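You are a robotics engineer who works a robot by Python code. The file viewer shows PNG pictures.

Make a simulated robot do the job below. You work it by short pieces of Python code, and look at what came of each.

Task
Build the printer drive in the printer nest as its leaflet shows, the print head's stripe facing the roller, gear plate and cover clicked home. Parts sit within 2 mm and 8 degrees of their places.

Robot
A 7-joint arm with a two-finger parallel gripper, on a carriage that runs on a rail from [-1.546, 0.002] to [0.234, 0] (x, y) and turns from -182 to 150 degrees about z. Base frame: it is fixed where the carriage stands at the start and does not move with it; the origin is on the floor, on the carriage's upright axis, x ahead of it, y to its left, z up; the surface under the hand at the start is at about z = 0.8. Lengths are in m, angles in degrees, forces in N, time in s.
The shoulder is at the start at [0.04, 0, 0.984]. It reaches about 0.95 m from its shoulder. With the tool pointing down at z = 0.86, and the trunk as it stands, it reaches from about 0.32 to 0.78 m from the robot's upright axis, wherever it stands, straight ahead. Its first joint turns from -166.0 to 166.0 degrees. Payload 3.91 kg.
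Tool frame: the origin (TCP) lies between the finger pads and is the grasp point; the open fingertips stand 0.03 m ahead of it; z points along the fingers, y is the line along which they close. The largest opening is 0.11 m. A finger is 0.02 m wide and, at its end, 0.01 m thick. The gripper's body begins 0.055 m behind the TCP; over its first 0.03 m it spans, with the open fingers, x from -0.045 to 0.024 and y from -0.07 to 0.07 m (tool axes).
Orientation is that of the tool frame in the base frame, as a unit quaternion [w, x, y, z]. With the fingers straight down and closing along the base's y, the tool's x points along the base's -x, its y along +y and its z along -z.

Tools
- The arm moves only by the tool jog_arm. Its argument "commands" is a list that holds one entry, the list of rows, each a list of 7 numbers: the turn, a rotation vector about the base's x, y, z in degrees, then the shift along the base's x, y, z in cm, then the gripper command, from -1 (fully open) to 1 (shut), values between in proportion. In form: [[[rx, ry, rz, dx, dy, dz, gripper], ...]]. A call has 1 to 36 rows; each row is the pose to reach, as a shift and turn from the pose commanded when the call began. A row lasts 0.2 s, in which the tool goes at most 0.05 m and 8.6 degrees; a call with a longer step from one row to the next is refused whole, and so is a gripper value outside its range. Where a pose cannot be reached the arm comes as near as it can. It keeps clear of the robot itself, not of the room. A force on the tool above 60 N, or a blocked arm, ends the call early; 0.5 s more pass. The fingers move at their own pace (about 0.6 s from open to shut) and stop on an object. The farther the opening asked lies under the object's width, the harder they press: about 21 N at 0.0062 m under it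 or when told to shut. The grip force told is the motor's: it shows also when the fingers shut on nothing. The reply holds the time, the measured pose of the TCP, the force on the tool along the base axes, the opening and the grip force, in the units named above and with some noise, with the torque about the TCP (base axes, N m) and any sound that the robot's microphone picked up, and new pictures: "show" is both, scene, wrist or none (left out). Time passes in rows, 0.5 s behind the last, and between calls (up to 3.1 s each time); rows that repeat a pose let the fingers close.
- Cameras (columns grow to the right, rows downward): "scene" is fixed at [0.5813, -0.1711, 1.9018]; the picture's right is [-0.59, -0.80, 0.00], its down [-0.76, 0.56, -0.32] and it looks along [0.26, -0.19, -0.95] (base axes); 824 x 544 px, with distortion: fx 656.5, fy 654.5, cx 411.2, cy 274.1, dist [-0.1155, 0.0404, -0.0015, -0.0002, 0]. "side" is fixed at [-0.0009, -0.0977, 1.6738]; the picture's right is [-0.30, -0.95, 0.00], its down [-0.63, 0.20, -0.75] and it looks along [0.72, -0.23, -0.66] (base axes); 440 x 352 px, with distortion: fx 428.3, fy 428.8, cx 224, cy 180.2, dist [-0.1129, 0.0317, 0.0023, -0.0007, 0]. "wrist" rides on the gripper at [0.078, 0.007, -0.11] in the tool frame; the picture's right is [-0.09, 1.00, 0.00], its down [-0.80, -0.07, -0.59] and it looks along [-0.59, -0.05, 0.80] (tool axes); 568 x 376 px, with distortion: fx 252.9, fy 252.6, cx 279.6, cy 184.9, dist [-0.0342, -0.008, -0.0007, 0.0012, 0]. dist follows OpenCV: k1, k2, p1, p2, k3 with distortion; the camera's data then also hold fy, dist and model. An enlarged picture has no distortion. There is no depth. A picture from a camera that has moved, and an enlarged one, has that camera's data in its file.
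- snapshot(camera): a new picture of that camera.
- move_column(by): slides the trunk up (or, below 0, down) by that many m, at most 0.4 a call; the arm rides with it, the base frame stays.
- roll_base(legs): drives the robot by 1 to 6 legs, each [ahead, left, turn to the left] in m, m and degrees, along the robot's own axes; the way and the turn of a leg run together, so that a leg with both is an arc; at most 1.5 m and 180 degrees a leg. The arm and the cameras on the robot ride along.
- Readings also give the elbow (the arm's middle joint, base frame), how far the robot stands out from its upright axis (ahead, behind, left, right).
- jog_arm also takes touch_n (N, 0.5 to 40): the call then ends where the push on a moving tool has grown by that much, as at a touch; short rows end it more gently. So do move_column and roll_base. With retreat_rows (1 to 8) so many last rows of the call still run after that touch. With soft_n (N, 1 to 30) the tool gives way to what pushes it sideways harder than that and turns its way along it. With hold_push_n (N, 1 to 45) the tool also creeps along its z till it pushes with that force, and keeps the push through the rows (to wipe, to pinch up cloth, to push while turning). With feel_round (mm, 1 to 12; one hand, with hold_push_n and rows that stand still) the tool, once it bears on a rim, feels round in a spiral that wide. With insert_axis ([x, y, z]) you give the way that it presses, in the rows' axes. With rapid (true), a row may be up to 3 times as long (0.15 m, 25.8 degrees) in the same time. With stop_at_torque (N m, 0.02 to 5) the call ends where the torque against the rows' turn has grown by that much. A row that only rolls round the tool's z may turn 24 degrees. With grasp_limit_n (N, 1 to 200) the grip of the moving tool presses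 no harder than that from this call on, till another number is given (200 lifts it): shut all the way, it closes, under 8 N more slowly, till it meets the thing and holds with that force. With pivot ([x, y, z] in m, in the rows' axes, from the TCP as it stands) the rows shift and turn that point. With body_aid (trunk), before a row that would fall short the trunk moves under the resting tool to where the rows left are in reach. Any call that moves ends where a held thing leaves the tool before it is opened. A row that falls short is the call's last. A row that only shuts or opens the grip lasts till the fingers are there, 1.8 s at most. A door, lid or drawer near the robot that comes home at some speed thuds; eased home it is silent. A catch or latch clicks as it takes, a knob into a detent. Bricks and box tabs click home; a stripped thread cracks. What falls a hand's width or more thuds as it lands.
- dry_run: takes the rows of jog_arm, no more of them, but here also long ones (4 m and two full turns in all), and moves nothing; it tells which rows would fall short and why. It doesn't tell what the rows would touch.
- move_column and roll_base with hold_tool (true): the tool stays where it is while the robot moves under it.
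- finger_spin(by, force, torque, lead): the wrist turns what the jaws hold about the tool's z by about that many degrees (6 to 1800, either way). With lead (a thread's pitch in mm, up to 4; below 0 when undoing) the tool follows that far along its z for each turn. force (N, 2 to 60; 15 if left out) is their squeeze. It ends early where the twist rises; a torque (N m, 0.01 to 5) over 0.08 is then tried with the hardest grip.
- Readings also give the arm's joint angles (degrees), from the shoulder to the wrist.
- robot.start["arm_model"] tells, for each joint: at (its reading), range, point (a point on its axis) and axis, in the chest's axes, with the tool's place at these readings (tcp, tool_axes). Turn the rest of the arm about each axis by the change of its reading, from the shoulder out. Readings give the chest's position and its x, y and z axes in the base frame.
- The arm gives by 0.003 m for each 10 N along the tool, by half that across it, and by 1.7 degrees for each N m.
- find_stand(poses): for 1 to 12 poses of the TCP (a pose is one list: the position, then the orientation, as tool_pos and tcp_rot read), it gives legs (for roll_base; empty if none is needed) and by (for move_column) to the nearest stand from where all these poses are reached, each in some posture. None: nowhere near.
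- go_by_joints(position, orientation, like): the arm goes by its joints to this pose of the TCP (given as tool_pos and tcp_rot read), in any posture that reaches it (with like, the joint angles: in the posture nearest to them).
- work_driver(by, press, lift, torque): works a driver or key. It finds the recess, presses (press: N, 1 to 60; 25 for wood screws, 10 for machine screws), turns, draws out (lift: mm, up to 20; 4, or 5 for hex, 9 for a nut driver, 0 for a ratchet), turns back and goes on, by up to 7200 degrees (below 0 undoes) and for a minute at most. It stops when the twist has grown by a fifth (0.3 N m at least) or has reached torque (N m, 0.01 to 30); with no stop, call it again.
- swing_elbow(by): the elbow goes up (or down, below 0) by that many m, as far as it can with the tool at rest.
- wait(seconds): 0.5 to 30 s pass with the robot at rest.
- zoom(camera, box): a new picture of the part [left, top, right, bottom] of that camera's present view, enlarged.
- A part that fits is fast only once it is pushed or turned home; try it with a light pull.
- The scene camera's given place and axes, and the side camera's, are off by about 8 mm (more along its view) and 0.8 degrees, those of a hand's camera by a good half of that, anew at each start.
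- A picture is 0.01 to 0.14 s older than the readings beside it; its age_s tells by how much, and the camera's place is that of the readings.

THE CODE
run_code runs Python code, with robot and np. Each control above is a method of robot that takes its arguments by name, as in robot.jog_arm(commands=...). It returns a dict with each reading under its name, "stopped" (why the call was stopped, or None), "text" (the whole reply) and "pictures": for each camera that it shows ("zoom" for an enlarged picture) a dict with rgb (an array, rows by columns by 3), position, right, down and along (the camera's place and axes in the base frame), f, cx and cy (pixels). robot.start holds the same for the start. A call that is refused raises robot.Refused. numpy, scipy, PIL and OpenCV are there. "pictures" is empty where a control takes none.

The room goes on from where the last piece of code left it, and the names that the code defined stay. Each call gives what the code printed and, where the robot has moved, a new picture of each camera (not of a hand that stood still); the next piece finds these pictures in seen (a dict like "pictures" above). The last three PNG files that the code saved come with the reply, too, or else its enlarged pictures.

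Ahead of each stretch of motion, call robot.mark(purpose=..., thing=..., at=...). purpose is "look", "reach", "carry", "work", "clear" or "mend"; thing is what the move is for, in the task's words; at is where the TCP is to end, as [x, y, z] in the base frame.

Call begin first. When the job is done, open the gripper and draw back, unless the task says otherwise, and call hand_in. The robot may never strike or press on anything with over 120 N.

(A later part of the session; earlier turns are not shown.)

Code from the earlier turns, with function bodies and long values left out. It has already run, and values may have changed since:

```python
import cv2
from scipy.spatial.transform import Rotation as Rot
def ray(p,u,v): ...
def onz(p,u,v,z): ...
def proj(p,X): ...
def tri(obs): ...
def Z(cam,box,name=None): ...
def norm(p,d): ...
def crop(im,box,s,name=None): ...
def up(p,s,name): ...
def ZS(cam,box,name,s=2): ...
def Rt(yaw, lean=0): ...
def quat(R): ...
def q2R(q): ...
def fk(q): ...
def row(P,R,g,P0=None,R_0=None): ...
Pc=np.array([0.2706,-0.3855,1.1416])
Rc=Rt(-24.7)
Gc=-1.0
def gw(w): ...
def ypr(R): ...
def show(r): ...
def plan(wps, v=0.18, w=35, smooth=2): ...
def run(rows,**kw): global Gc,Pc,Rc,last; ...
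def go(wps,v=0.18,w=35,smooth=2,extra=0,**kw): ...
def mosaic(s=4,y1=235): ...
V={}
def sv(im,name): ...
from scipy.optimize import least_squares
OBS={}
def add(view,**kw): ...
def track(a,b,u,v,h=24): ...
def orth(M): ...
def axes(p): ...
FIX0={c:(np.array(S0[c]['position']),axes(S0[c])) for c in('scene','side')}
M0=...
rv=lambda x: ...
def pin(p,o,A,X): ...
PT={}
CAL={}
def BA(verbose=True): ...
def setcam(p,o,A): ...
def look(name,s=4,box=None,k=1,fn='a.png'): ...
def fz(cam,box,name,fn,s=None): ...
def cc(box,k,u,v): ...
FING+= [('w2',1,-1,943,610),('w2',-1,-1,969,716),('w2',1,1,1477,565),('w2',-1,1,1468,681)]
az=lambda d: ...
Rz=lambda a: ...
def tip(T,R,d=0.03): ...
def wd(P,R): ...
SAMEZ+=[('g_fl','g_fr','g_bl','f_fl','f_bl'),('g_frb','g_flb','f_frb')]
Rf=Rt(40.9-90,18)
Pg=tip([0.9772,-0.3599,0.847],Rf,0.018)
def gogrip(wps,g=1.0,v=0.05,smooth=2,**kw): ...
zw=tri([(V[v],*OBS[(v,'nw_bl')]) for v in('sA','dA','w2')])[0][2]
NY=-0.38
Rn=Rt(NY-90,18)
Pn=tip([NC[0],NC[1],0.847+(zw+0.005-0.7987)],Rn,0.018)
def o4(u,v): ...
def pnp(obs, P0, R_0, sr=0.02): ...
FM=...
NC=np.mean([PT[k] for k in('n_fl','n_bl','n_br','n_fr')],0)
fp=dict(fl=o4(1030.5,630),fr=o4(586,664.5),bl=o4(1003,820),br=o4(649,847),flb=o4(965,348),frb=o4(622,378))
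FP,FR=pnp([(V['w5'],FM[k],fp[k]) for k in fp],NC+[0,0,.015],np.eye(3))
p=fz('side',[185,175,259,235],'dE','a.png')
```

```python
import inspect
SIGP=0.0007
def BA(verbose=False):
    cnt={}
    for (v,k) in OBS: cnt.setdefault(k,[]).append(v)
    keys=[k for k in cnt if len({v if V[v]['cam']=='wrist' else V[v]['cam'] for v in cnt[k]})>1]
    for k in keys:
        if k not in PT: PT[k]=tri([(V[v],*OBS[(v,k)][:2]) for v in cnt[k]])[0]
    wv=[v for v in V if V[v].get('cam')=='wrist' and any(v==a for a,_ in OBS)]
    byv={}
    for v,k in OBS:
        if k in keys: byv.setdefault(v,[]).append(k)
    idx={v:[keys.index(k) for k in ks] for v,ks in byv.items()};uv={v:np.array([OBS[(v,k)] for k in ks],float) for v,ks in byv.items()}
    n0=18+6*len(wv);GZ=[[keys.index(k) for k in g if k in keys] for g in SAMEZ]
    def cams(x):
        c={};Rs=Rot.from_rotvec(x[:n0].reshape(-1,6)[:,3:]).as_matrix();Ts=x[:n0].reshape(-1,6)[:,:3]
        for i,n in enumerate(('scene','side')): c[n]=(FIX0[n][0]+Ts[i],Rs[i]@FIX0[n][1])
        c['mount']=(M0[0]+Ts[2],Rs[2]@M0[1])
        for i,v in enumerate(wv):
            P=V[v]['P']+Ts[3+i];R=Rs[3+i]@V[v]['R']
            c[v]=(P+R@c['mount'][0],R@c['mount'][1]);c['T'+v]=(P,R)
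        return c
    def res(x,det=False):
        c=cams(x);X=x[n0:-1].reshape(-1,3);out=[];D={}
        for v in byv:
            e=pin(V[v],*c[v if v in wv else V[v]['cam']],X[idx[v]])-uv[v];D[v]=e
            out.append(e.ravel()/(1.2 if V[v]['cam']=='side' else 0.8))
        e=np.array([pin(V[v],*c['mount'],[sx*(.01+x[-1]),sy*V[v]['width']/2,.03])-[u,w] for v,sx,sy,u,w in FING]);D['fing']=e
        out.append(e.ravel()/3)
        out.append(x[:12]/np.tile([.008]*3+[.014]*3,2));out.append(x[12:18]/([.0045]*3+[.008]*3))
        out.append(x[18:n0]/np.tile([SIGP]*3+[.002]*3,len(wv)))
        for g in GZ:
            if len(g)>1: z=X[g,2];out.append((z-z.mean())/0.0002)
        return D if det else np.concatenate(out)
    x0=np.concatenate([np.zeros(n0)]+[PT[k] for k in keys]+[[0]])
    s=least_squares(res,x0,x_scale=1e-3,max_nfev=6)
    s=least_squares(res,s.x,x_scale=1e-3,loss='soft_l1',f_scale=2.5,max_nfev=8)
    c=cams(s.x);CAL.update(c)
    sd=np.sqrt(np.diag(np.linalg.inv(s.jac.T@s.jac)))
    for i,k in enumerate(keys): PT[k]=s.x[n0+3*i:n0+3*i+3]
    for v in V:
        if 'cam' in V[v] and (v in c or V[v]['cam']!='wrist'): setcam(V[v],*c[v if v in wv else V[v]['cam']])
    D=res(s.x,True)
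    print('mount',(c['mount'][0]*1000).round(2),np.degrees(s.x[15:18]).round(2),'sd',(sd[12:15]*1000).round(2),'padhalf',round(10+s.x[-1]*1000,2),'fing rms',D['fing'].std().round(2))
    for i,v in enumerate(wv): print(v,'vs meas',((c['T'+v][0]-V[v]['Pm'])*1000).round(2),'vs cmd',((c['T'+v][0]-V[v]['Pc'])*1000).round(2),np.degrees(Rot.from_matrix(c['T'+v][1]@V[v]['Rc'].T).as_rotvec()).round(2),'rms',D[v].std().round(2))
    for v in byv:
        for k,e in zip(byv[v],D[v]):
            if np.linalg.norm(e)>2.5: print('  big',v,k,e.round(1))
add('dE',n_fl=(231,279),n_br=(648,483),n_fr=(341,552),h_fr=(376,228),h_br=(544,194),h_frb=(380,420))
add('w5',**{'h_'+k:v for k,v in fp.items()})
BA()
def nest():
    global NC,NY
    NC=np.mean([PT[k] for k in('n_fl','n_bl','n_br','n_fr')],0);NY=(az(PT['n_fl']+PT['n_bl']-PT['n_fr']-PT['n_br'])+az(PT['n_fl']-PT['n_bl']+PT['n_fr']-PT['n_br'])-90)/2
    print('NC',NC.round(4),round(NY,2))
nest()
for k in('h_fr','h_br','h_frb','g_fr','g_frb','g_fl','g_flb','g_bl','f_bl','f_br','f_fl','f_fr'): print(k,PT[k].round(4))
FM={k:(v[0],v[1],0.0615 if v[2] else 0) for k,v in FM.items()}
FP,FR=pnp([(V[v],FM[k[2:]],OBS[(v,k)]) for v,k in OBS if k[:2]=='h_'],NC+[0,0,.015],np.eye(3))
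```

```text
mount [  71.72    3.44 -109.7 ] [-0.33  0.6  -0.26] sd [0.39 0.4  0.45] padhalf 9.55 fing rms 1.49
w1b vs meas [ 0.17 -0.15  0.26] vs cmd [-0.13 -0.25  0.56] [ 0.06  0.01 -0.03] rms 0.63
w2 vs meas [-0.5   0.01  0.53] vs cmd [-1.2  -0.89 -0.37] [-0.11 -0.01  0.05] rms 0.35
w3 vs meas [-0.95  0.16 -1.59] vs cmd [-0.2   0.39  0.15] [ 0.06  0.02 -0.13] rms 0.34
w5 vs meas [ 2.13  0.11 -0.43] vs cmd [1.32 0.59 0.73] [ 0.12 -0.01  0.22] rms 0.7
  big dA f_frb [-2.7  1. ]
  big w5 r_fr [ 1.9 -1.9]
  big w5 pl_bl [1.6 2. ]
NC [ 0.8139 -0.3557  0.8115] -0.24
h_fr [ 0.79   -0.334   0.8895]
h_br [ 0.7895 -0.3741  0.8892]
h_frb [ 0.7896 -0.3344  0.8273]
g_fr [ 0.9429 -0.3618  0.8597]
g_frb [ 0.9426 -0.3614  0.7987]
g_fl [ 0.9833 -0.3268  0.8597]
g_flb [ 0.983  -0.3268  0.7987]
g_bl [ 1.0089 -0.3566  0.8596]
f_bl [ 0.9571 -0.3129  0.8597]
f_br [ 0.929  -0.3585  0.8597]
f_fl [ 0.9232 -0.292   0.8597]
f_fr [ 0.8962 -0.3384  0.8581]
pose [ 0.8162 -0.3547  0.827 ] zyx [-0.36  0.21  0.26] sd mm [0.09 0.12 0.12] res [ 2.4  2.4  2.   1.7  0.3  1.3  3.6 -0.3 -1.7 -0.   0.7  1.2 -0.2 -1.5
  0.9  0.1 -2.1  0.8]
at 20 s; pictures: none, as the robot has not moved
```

```python
last=robot.wait(seconds=0.5);show(last)
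def look(name,s=4,box=None,k=1,fn='a.png'):
    V[name]=mosaic(s);p=V[name]
    p['Pm']=p['P'];p['Rm']=p['R'];p['P']=(p['Pm']+p['Pc'])/2;p['R']=orth(p['Rm']+p['Rc'])
    setcam(p,p['P']+p['R']@CAL['mount'][0],p['R']@CAL['mount'][1])
    if box is None: box=(400,0,2000,1000)
    crop(p['rgb'],box,k,fn);return p
look('w5b',box=(0,0,8,8))
for k in('n_fr','n_fl','p_fl','r_fl','h_fl'):
    u,v=[int(x) for x in OBS[('w5',k)]];print(k,np.array(track(V['w5']['rgb'],V['w5b']['rgb'],u,v))-[u,v])
```

```text
time: 20.4 | tool_pos: [0.8141, -0.35, 0.893] | wrist_force: [0.7, 1.1, 0.6] | mean force: [0.43, -0.05, -0.39] | torque: [-0.02, 0.0, -0.02] | width: 0.0534 | gripper_force: 16.3 | joint angles: [-6.3, 49.1, -12.8, 83.0, -9.9, 40.9, 71.0] | chest position: [0.2387, -0.0004, 1.074]
   ypr [-9.008e+01  1.790e+01  1.000e-02] cmd [ 0.815  -0.3506  0.892 ] err mm [-0.9  0.6  1. ] stopped None
n_fr [0.42250332 0.86674805]
n_fl [0.68992883 1.04051052]
p_fl [0.42290393 0.74592141]
r_fl [0.14223477 1.01802078]
h_fl [0.05701323 0.01661989]
at 20 s; pictures: scene, wrist, side, a.png
```

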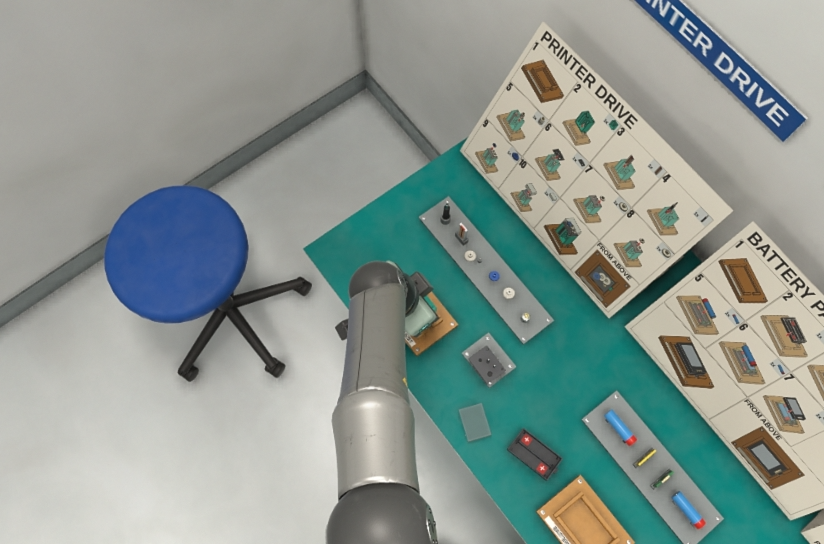

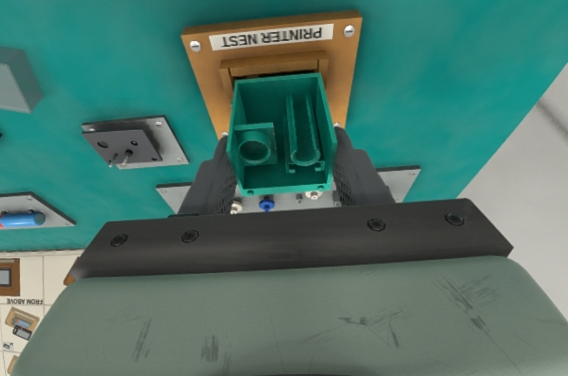

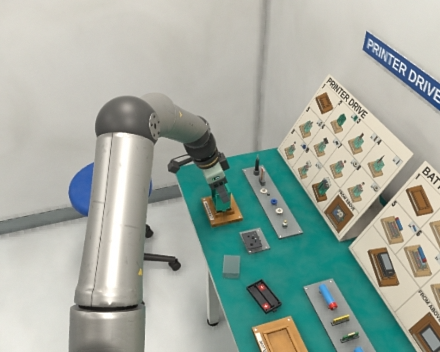

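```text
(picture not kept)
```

```python
P1=Pc+[-0.0022,-0.001,-0.003]
r=go([(P1,Rc,1,0.012),(P1+[0,0,-0.0155],Rc,1,0.015)],touch_n=4)
look('w6');
```

```text
time: 22.3 | tool_pos: [0.8136, -0.3535, 0.8755] | wrist_force: [-0.5, -0.9, 2.1] | torque: [-0.02, 0.04, -0.01] | width: 0.0534 | gripper_force: 16.4 | joint angles: [-6.2, 50.5, -12.9, 83.5, -9.8, 39.1, 71.3] | joints allow a turn about the tool's z of: [140.0, -280.0] | chest position: [0.2381, -0.0003, 1.074]
   ypr [-90.1   17.98   0.1 ] cmd [ 0.8128 -0.3516  0.8735] err mm [ 0.8 -1.9  2. ] stopped None
at 22 s; pictures: scene, wrist, side, a.png
```

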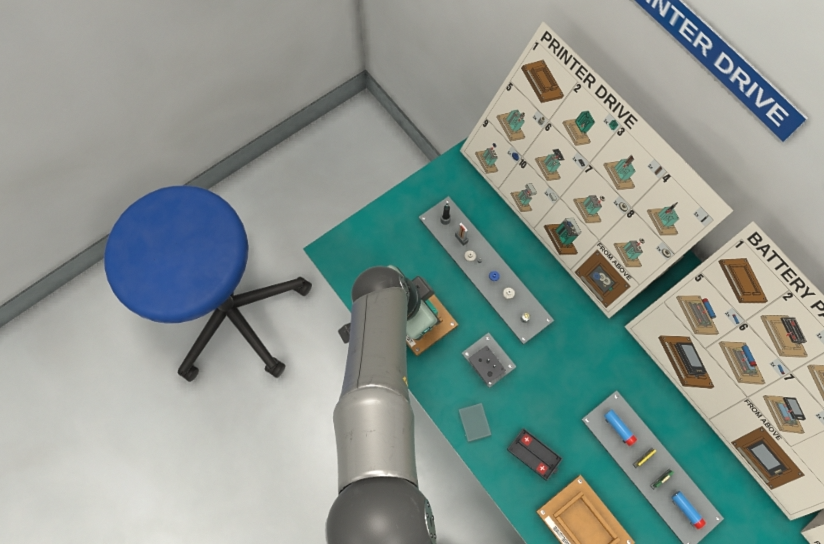

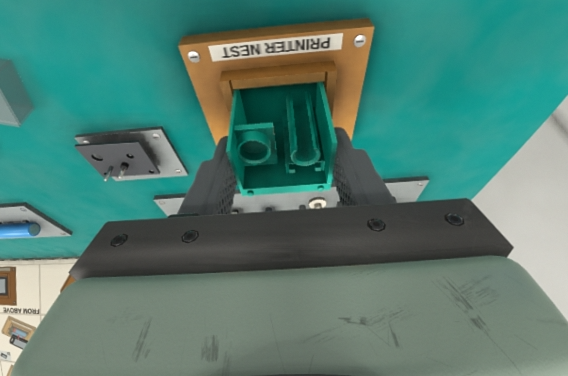

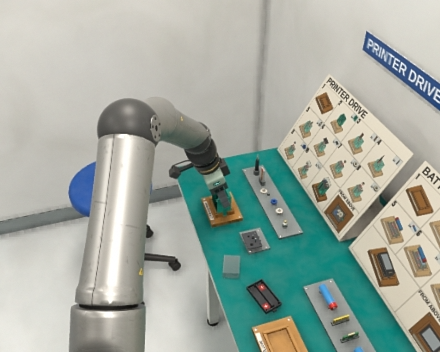

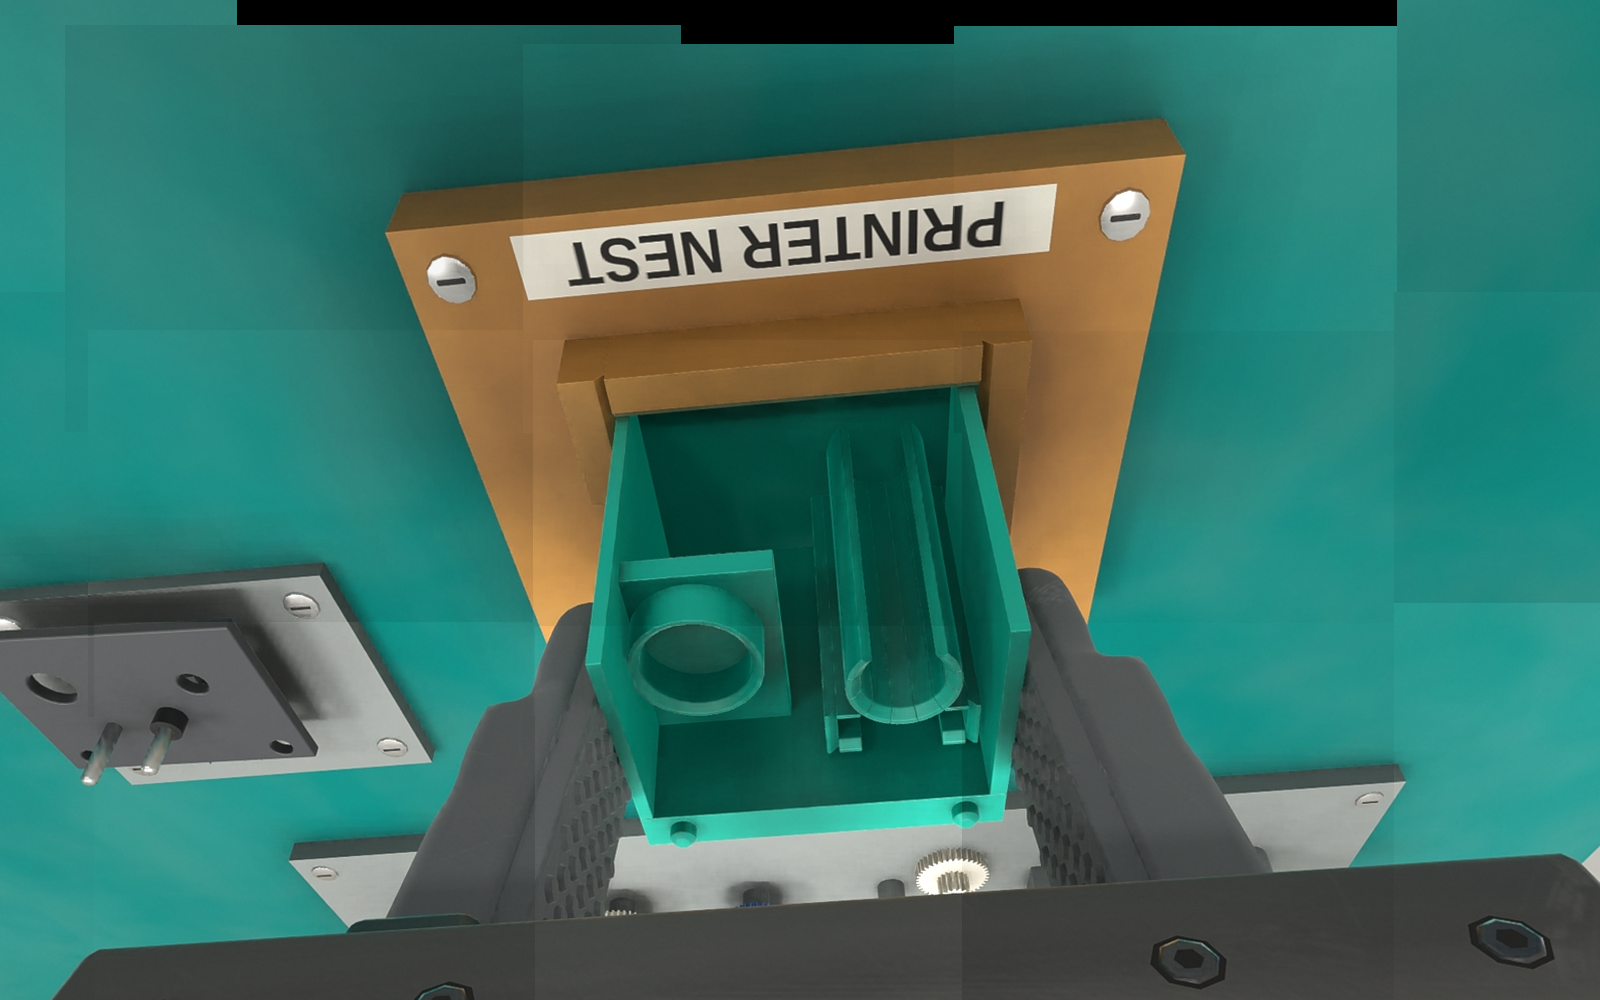

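```python
add('w6',n_fr=o4(451,282.5),n_fl=o4(1125.5,217.5),p_fl=o4(300,608),p_bl=o4(391,749.5),r_fr=o4(324,874.5),r_fl=o4(1371,802),pl_pin1=o4(88,781),pl_pin2=o4(150,771),pl_bl=o4(312,755),pl_fl=o4(226,628),nw_fl=o4(1031,340),
    k_fl=o4(1030.5,630),k_fr=o4(586,664.5),k_bl=o4(1003,820),k_br=o4(649,847))
WC=0.75
def look(name,s=4,box=None,k=1,fn='a.png'):
    V[name]=mosaic(s);p=V[name]
    p['Pm']=p['P'];p['Rm']=p['R'];p['P']=(1-WC)*p['Pm']+WC*p['Pc'];p['R']=orth(p['Rm']+p['Rc'])
    setcam(p,p['P']+p['R']@CAL['mount'][0],p['R']@CAL['mount'][1])
    if box is None: box=(400,0,2000,1000)
    crop(p['rgb'],box,k,fn);return p
for v in V:
    if 'Pm' in V[v] and v!='w6': V[v]['P']=(1-WC)*V[v]['Pm']+WC*V[v]['Pc']
def release(g,wps,**kw):
    global Gc
    Gc=g;rows=[row(Pc,Rc,g)]+plan(wps,**kw)
    d=robot.dry_run(commands=[rows])['text']
    if 'every row is in reach' not in d: raise Exception(d)
    return run(rows)
Rh=Rt(-90,24)
def at(Xw,R,loc): return np.array(Xw,float)-R@np.array(loc,float)
Ph=at([0.881,-0.5048,0.8614-0.0065],Rh,[0.004,0,0.03]);print(wd(Ph,Rh))
Pup=Pc+[0,0.004,0.045]
robot.mark(purpose='clear',thing='printer frame',at=Pup.tolist())
release(gw(0.068),[(Pup,Rc,gw(0.068))],v=0.09,smooth=1)
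robot.mark(purpose='reach',thing='print head',at=Ph.tolist())
look('w7',box=(700,0,1700,800),fn='b.png')
go([(Ph+[-0.002,0.006,0.03],Rh,gw(0.03)),(Ph+[0,0,0.02],Rh,gw(0.03),0.03)],v=0.14,smooth=3)
look('w8');
```

```text
0.723877880456728
time: 24.0 | tool_pos: [0.8123, -0.3481, 0.9216] | wrist_force: [0.3, -0.1, 0.6] | torque: [0.02, -0.01, 0.0] | width: 0.0677 | gripper_force: 0.0 | joint angles: [-6.7, 46.2, -13.2, 83.6, -9.7, 43.1, 70.3] | joints allow a turn about the tool's z of: [140.0, -270.0] | chest position: [0.2381, -0.0004, 1.0739]
   ypr [-90.28  18.06   0.21] cmd [ 0.8128 -0.3476  0.9185] err mm [-0.5 -0.5  3.1] stopped None
time: 26.5 | tool_pos: [0.8825, -0.4983, 0.9055] | wrist_force: [0.0, -0.1, 0.7] | torque: [0.01, 0.03, 0.01] | width: 0.031 | gripper_force: 0.0 | joint angles: [4.5, 70.9, -13.0, 36.9, -9.0, 60.0, 61.5] | joints allow a turn about the tool's z of: [120.0, -240.0] | chest position: [0.2382, -0.0004, 1.0739]
   ypr [-89.81  23.91  -0.12] cmd [ 0.881  -0.4963  0.9039] err mm [ 1.5 -2.   1.6] stopped None
at 27 s; pictures: scene, wrist, side, b.png, a.png
```

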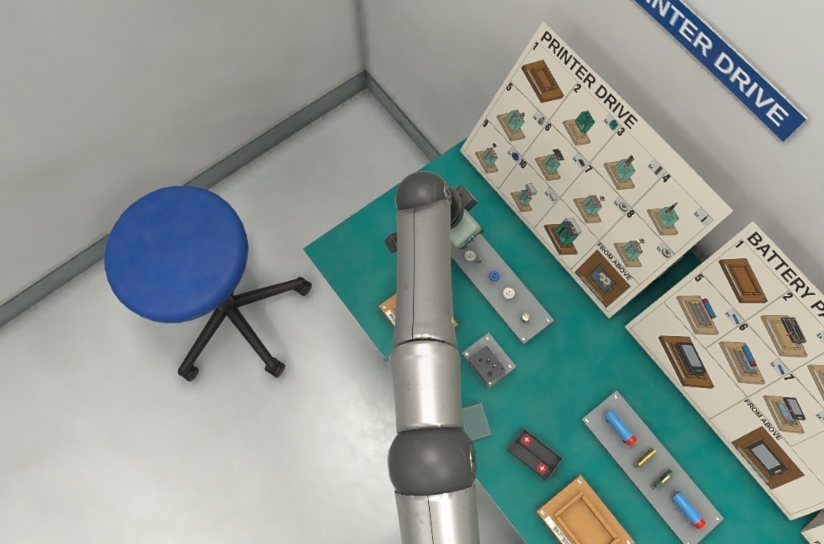

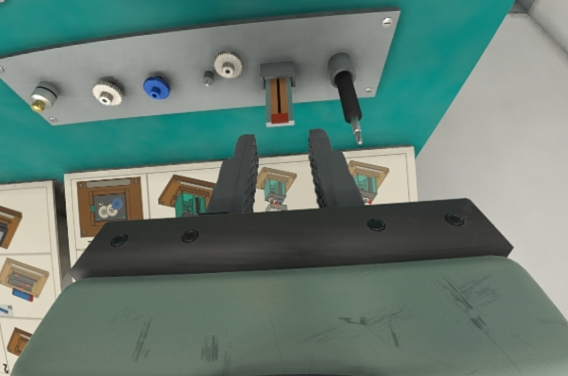

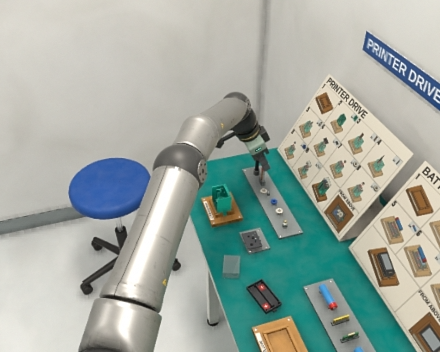

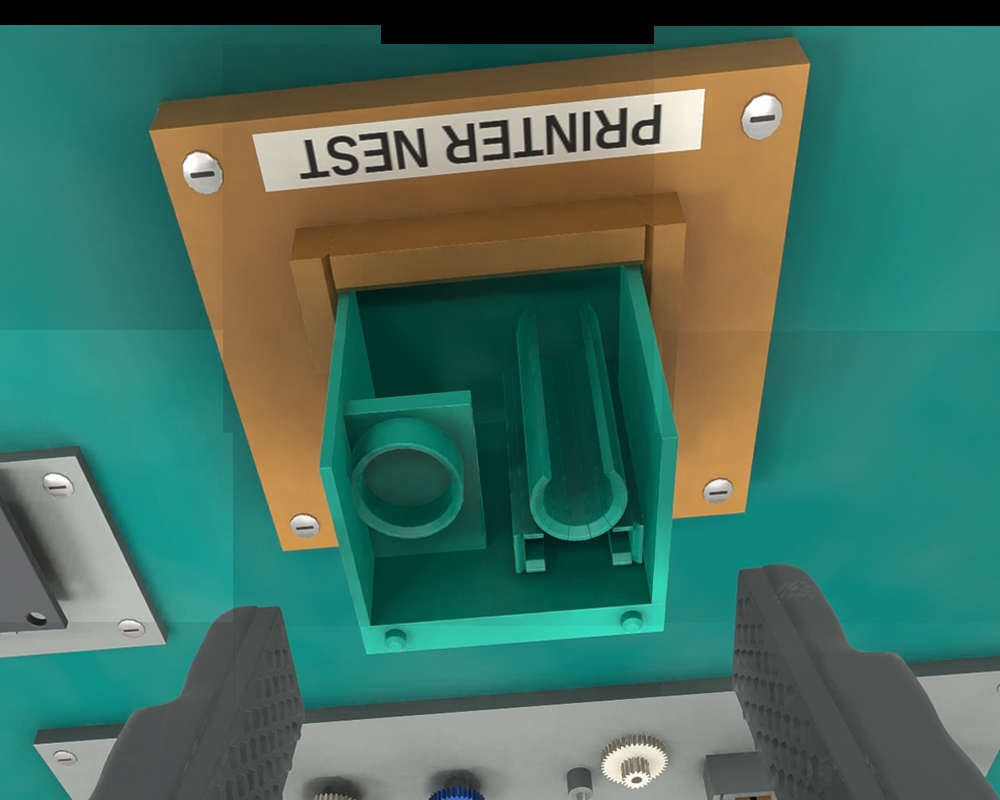

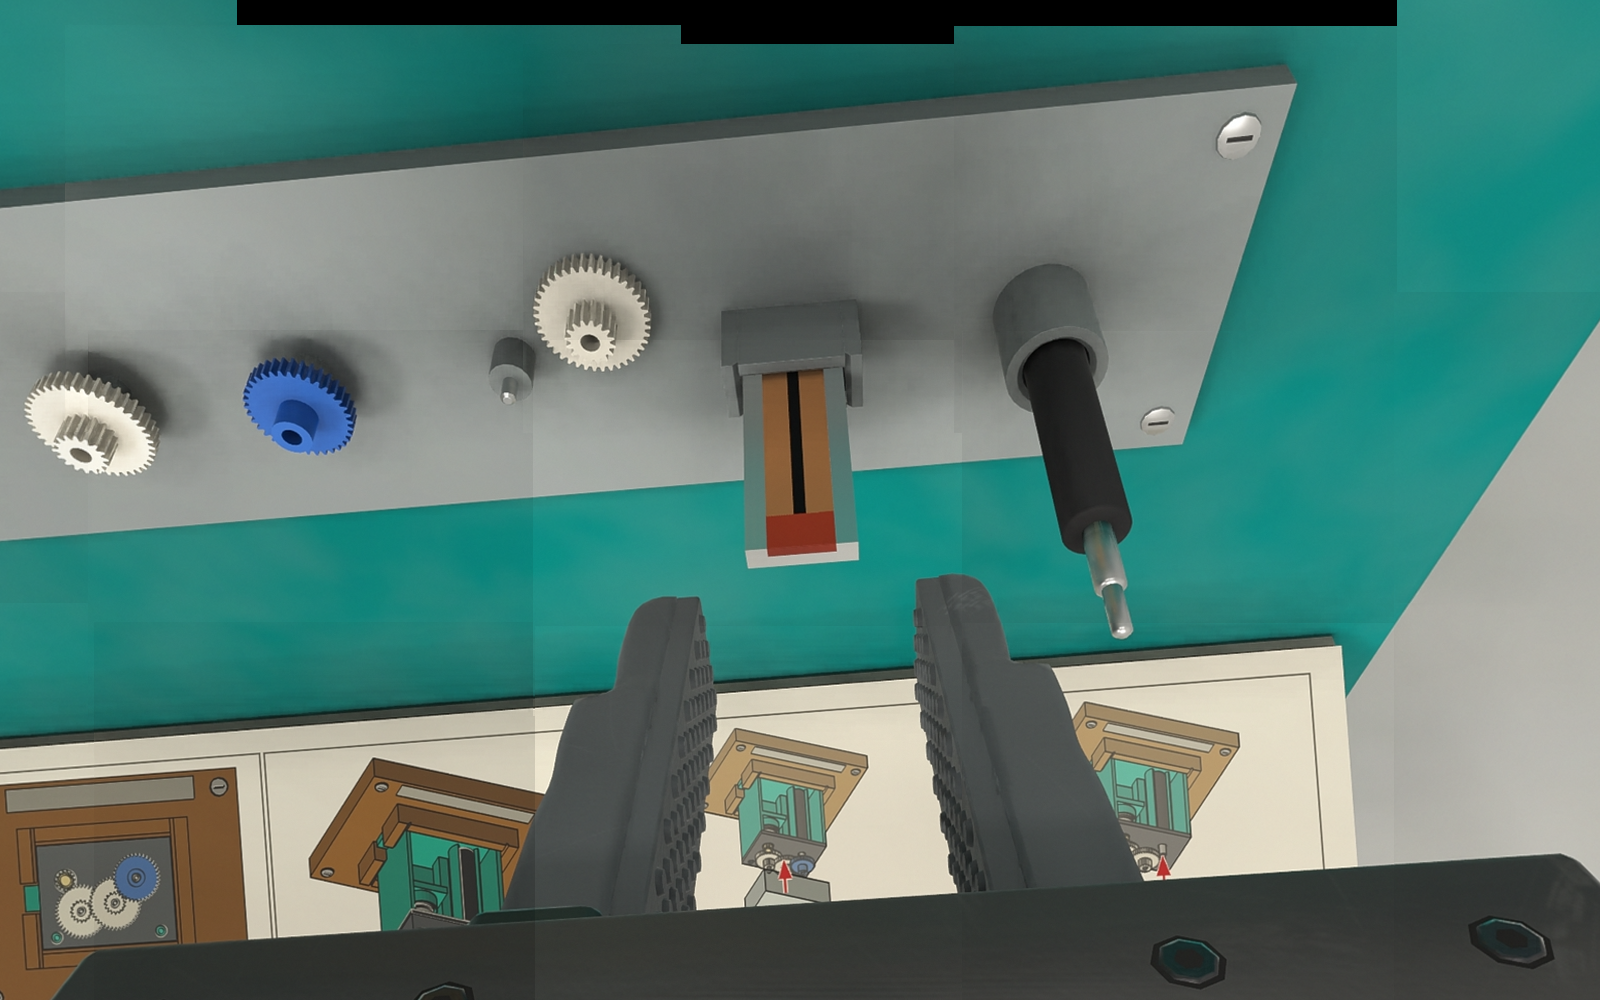

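```python
o7=lambda u,v:(u+700,v)
for k in('k_fl','k_fr','k_bl','k_br'): OBS.pop(('w6',k))
add('w7',n_fr=o7(202,174.5),n_fl=o7(762.5,118.5),n_bl=o7(718,493),n_br=o7(304,528),p_fl=o7(56.5,487),p_bl=o7(130,630),r_fr=o7(63,759.5),gA=o7(637,780),nw_fl=o7(686,222),pl_bl=o7(61,629),
    k_fl=o7(677.5,436.5),k_fr=o7(319,468),k_bl=o7(664,630),k_br=o7(366,654.5),k_pinL=o7(631.5,627),k_pinR=o7(394,645))
add('w8',r_fl=o4(1239.5,138.5),r_bl=o4(1158,423),gA=o4(590,343),gBlue=o4(291,436.5),gB=o4(80,455),peg=o4(508,400),head_a=o4(859,559.5),head_b=o4(748,568.5),roll_top=o4(1123,633),head_c=o4(858.5,541),head_d=o4(745,550.5))
add('w2',head_c=cc((0,400),2,876,1078),head_d=cc((0,400),2,709,974))
add('sB',head_c=(356,207),head_d=(395,253))
for k in('r_fr','r_br','motor'): print(k,proj(V['w8'],PT[k]).round(0))
FING+=[('w8',1,-1,1101,597),('w8',1,1,1317,579)]
fz('side',[185,175,259,235],'dF','b.png')
fz('side',[228,145,302,205],'dG','c.png')
crop(V['w8']['rgb'],(0,200,420,600),2,'a.png');
```

```text
r_fr [[-43. 286.]]
r_br [[247. 524.]]
motor [[182. 468.]]
at 27 s; pictures: b.png, c.png, a.png
```

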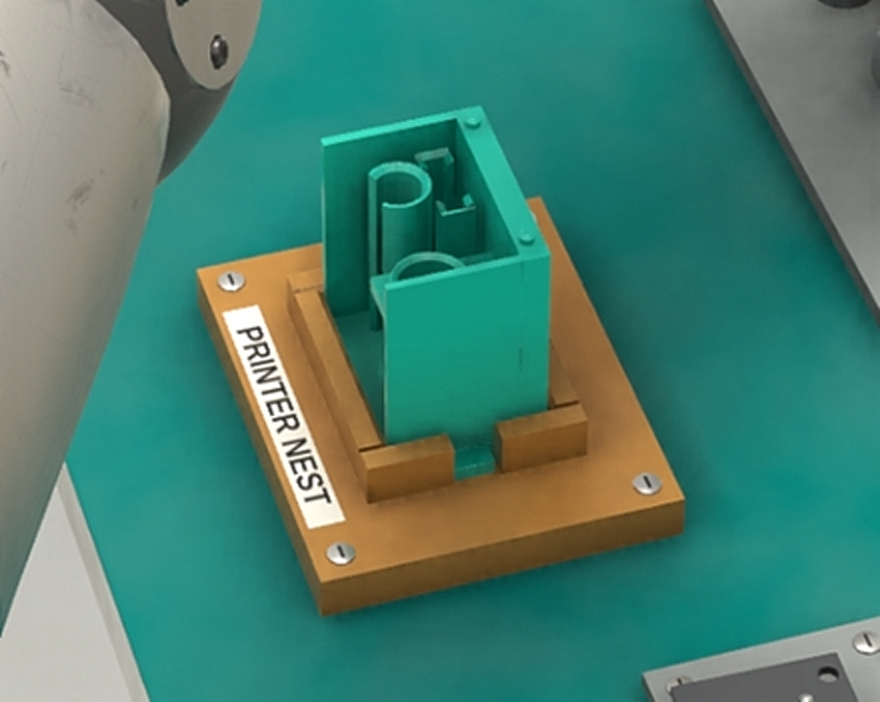

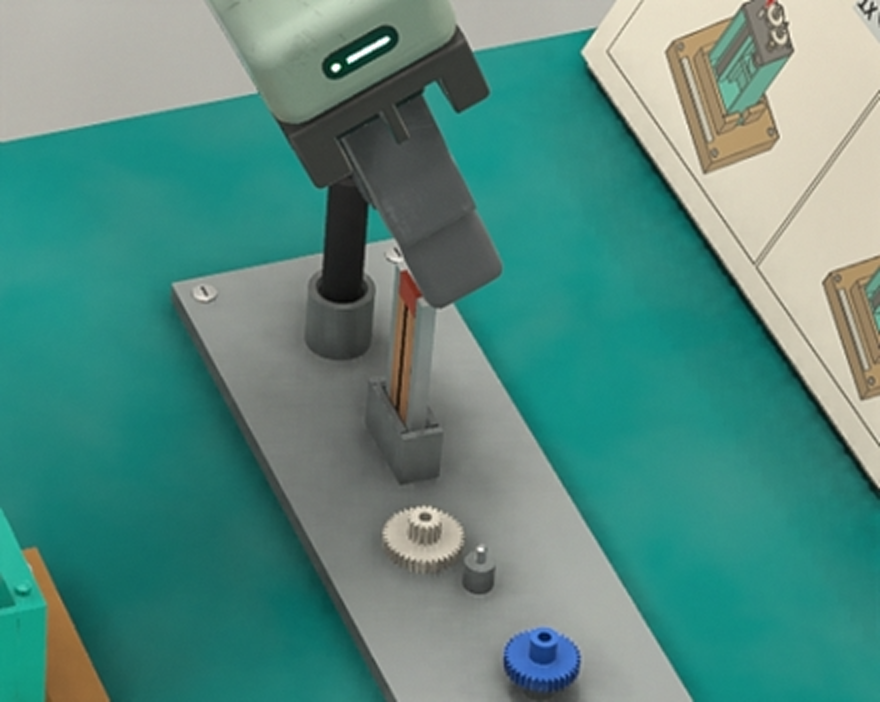

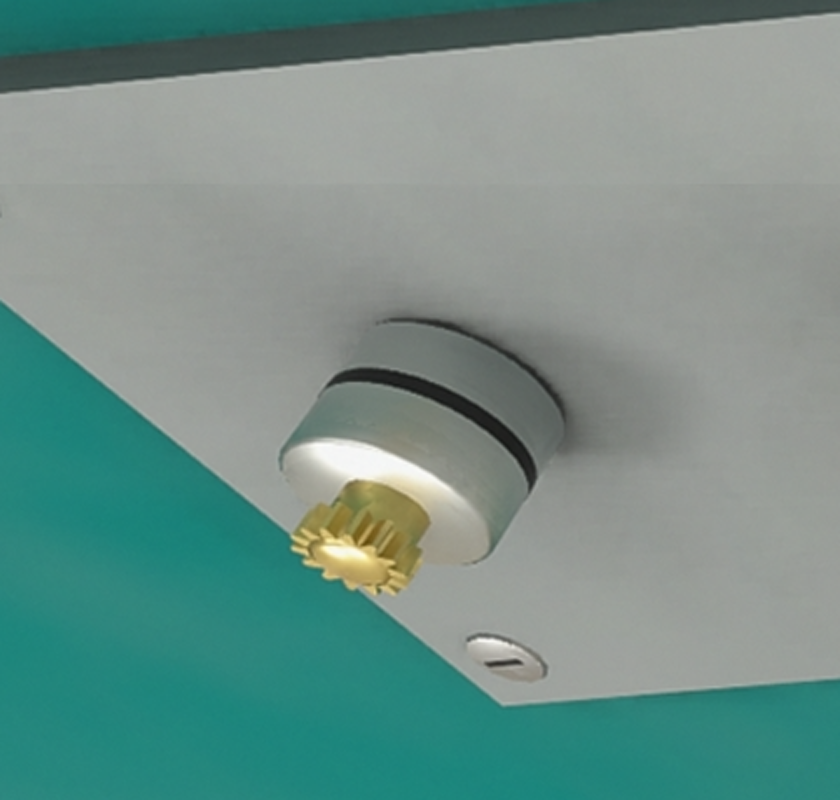

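```python
add('w8',r_br=cc((0,200),2,504,663),motor=cc((0,200),2,349,565))
add('dF',n_fl=(231,279),n_br=(648,483),n_fr=(341,552),k_fl=(320,139),k_bl=(481,105),k_br=(551,255),k_fr=(386,291),k_pinL=(473,121),k_pinR=(527,236))
add('dG',r_fl=(205,292),gA=(425,517),gBlue=(544,637),peg=(481,548))
BA();nest()
for k in('k_fl','k_fr','k_bl','k_br','k_pinL','k_pinR','head_a','head_b','head_c','head_d','roll_top','gA','gB','gBlue','motor','r_fl'): print(k,PT[k].round(4))
P,R=CAL['Tw8']
for sx in(1,-1): print(proj(V['dG'],P+R@[sx*.01,-.0155,.03]).round(0))
```

```text
mount [  71.65    3.27 -109.97] [-0.36  0.68 -0.29] sd [0.32 0.33 0.42] padhalf 9.57 fing rms 1.83
w1b vs meas [-0.14 -0.51  0.17] vs cmd [-0.44 -0.61  0.47] [ 0.    0.06 -0.08] rms 0.9
w2 vs meas [-0.81 -0.42  0.12] vs cmd [-1.51 -1.32 -0.78] [-0.1  -0.08  0.04] rms 0.48
w3 vs meas [-1.12 -0.26 -2.  ] vs cmd [-0.38 -0.03 -0.27] [ 0.06 -0.   -0.14] rms 0.33
w5 vs meas [ 1.7  -0.31 -0.9 ] vs cmd [0.9  0.17 0.25] [ 0.07 -0.02  0.22] rms 0.53
w6 vs meas [-0.08  2.06  0.04] vs cmd [0.72 0.13 2.  ] [0.06 0.06 0.17] rms 0.44
w7 vs meas [ 1.02  0.35 -2.1 ] vs cmd [ 0.51 -0.17  0.95] [-0.03 -0.14  0.24] rms 0.43
w8 vs meas [-1.04  2.22 -1.47] vs cmd [0.46 0.17 0.1 ] [ 0.12  0.02 -0.  ] rms 0.35
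  big dA f_frb [-2.7  1. ]
  big w1b pl_bl [-0.5 -3.1]
  big w1b motor [-0.5  3. ]
NC [ 0.8135 -0.3562  0.8109] -0.23
k_fl [ 0.84   -0.336   0.8718]
k_fr [ 0.7866 -0.3361  0.8715]
k_bl [ 0.8401 -0.376   0.8712]
k_br [ 0.7863 -0.3757  0.8716]
k_pinL [ 0.8339 -0.3723  0.8734]
k_pinR [ 0.7921 -0.3718  0.8736]
head_a [ 0.8897 -0.5075  0.8603]
head_b [ 0.8718 -0.5076  0.8601]
head_c [ 0.8897 -0.5037  0.86  ]
head_d [ 0.8718 -0.5038  0.86  ]
roll_top [ 0.9276 -0.5062  0.8803]
gA [ 0.8453 -0.4973  0.8133]
gB [ 0.7486 -0.5051  0.8213]
gBlue [ 0.7885 -0.5052  0.8214]
motor [ 0.6974 -0.5001  0.8276]
r_fl [ 0.9557 -0.4783  0.8035]
[[416. 287.]]
[[487. 248.]]
at 27 s; pictures: none, as the robot has not moved
```

```python
FM={k:(v[0]*53.8/54,v[1]*39.9/40,0.061 if v[2] else 0) for k,v in FM.items()}
def fpose(pre,P0,yaw):
    return pnp([(V[v],FM[k[2:]],OBS[(v,k)]) for v,k in OBS if k[:2]==pre and k[2:] in FM],np.array(P0),Rz(yaw),sr=np.array([0.001,0.001,0.1]))
Ff=fpose('f_',[0.926,-0.3254,0.798],58.3);Fg=fpose('g_',[0.977,-0.36,0.798],40.9);Fk=fpose('k_',[0.8133,-0.356,0.8105],-0.2)
def local(p,F):
    q=dict(p);return setcam(q,F[1].T@(p['position']-F[0]),F[1].T@axes(p))
LV={'sF':local(V['sF'],Ff),'dA':local(V['dA'],Ff),'w2':local(V['w2'],Fg),'w3':local(V['w3'],Fg),'w7':local(V['w7'],Fk),'dF':local(V['dF'],Fk)}
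def topview(p,c,half,z,n=600,grid=0.002,lab=True):
    xs=c[0]+np.linspace(-half,half,n);ys=c[1]-np.linspace(-half,half,n)
    X,Y=np.meshgrid(xs,ys);uv=proj(p,np.stack([X.ravel(),Y.ravel(),np.full(X.size,z)],1)).reshape(n,n,2).astype('f')
    im=cv2.remap(p['rgb'],uv[...,0],uv[...,1],cv2.INTER_CUBIC)
    if grid:
        for g in np.arange(np.ceil((c[0]-half)/grid),np.floor((c[0]+half)/grid)+1):
            u=int(round((g*grid-c[0]+half)/2/half*(n-1)))
            for h in np.arange(np.ceil((c[1]-half)/grid),np.floor((c[1]+half)/grid)+1):
                v=int(round((c[1]+half-h*grid)/2/half*(n-1)));cv2.circle(im,(u,v),1,(255,0,0),-1)
                if g==np.ceil((c[0]-half)/grid): cv2.putText(im,'%d'%round(h*grid*1000),(2,v+4),0,0.4,(255,255,0),1)
            cv2.putText(im,'%d'%round(g*grid*1000),(u-10,12),0,0.4,(255,255,0),1)
    return im
ims=[topview(LV[v],(0.0125,0.0),0.015,0.051) for v in('sF','w2','w7','dF')]
sv(np.vstack([np.hstack(ims[:2]),np.hstack(ims[2:])]),'a.png')
```

```text
pose [ 0.9259 -0.3257  0.7982] zyx [5.853e+01 0.000e+00 1.000e-02] sd mm [0.16 0.1  0.41] res [-0.1 -0.  -0.6  0.3  0.5 -1.   0.3 -0.2 -0.2  0.2  0.2  0.1 -0.   0.8
  0.3 -0.4 -1.9  0.6]
pose [ 0.9759 -0.3599  0.7977] zyx [4.072e+01 2.000e-02 1.100e-01] sd mm [0.1  0.1  0.17] res [ 0.  -1.5 -0.7 -1.2 -1.3  0.8  1.2  1.7  0.6  1.   0.6 -0.9  0.9 -0.6
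 -0.6 -2.  -0.6  2.5  0.9  0.1 -0.2 -0.3  0.5  1.   0.2 -0.6]
pose [ 0.8132 -0.3561  0.8103] zyx [-0.13  0.01  0.02] sd mm [0.09 0.14 0.16] res [ 1.4 -0.7 -1.5 -0.8  0.1  1.6  0.8  0.4  0.3  0.7 -0.1  0.8  0.8  0.3
  0.7  0.4]
at 27 s; pictures: a.png
```

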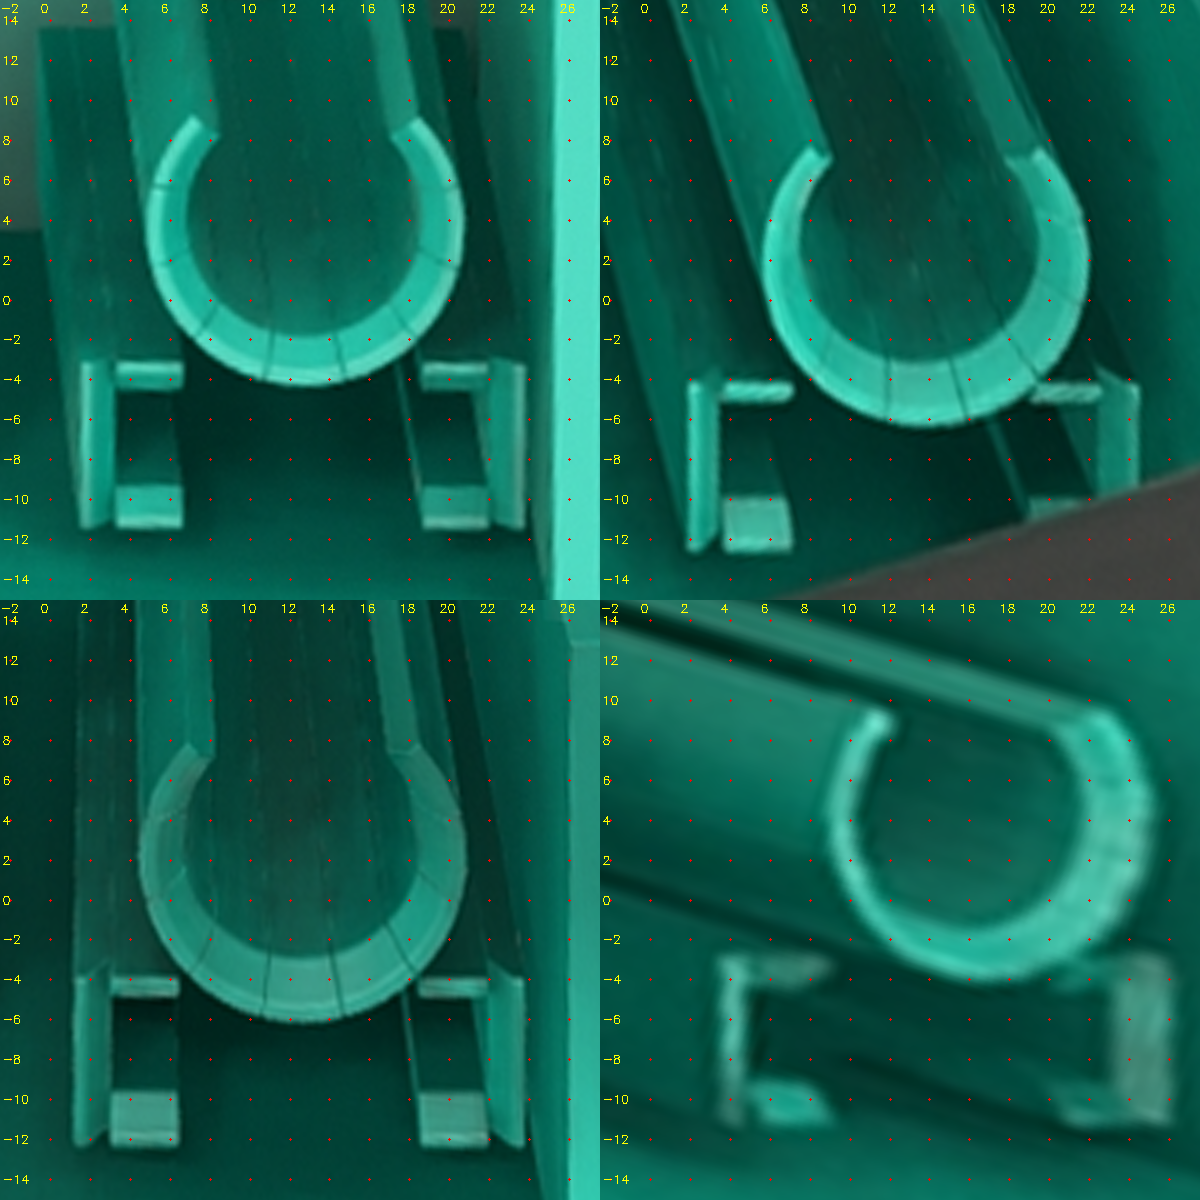

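```python
def tri2(d,z,views=None):
    views=views or LV
    X,r=tri([(views[v],*proj(views[v],[x/1000,y/1000,z])[0]) for v,(x,y) in d.items()]);print((X*1000).round(2),r*1000);return X
TUBE=tri2(dict(sF=(12.8,3.7),w2=(13.85,1.8),w7=(12.65,2.1),dF=(17.1,4.0)),0.051)
SLOT=tri2(dict(sF=(12.65,-7.25),w2=(13.2,-8.4),w7=(12.45,-8.1),dF=(14.9,-7.0)),0.051)
ims=[topview(LV[v],(-0.016,0.006),0.013,0.048,n=440) for v in('sF','w2','w7','dF')]
sv(np.vstack([np.hstack(ims[:2]),np.hstack(ims[2:])]),'a.png')
```

```text
[12.47  5.36 55.51] [0.1 0.1 0.2 0. ]
[12.43 -6.28 53.42] [0.1 0.1 0.2 0.1]
at 27 s; pictures: a.png
```

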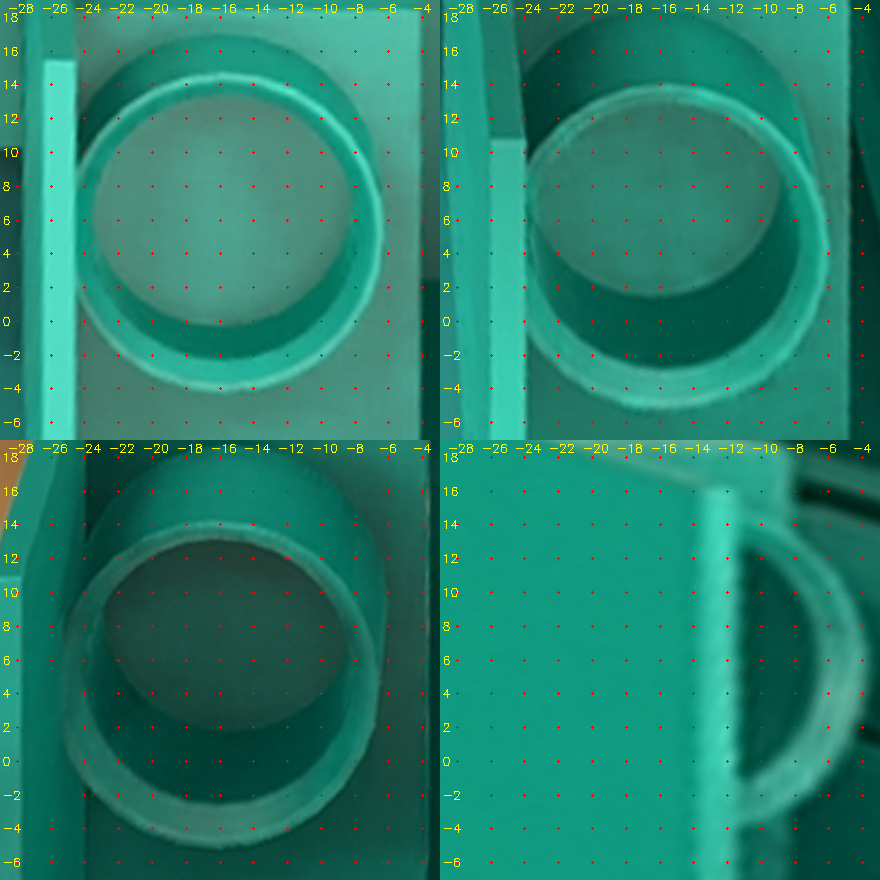

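```python
CUP=tri2(dict(sF=(-15.6,5.3),w2=(-15.6,4.35),w7=(-16,4.5),dF=(-13,5.6)),0.048)
def W(l): return Fk[0]+Fk[1]@np.array(l,float)
Ph=at([0.88075,-0.5057,0.8601-0.0065],Rh,[0.004,0,0.03])-np.array([0.00046,0.00017,0.0001])
robot.mark(purpose='reach',thing='print head',at=Ph.tolist())
gogrip([(Ph,Rh,gw(0.026))],v=0.035,grasp_limit_n=15)
look('w9',box=(900,100,1700,800))
fz('side',[228,145,302,205],'dH','b.png');
```

```text
[-15.73   6.37  50.71] [0.1 0.2 0.1 0.1]
time: 28.6 | tool_pos: [0.8809, -0.498, 0.8834] | wrist_force: [-0.4, 0.8, 0.6] | torque: [-0.01, -0.02, -0.01] | width: 0.0172 | gripper_force: 14.4 | joint angles: [4.5, 72.3, -13.2, 37.8, -9.0, 57.9, 62.2] | joints allow a turn about the tool's z of: [120.0, -250.0] | chest position: [0.2381, -0.0004, 1.0739]
   ypr [-89.81  23.91  -0.12] cmd [ 0.8803 -0.4973  0.8825] err mm [ 0.6 -0.7  0.9] stopped None
at 29 s; pictures: scene, wrist, side, a.png, b.png
```

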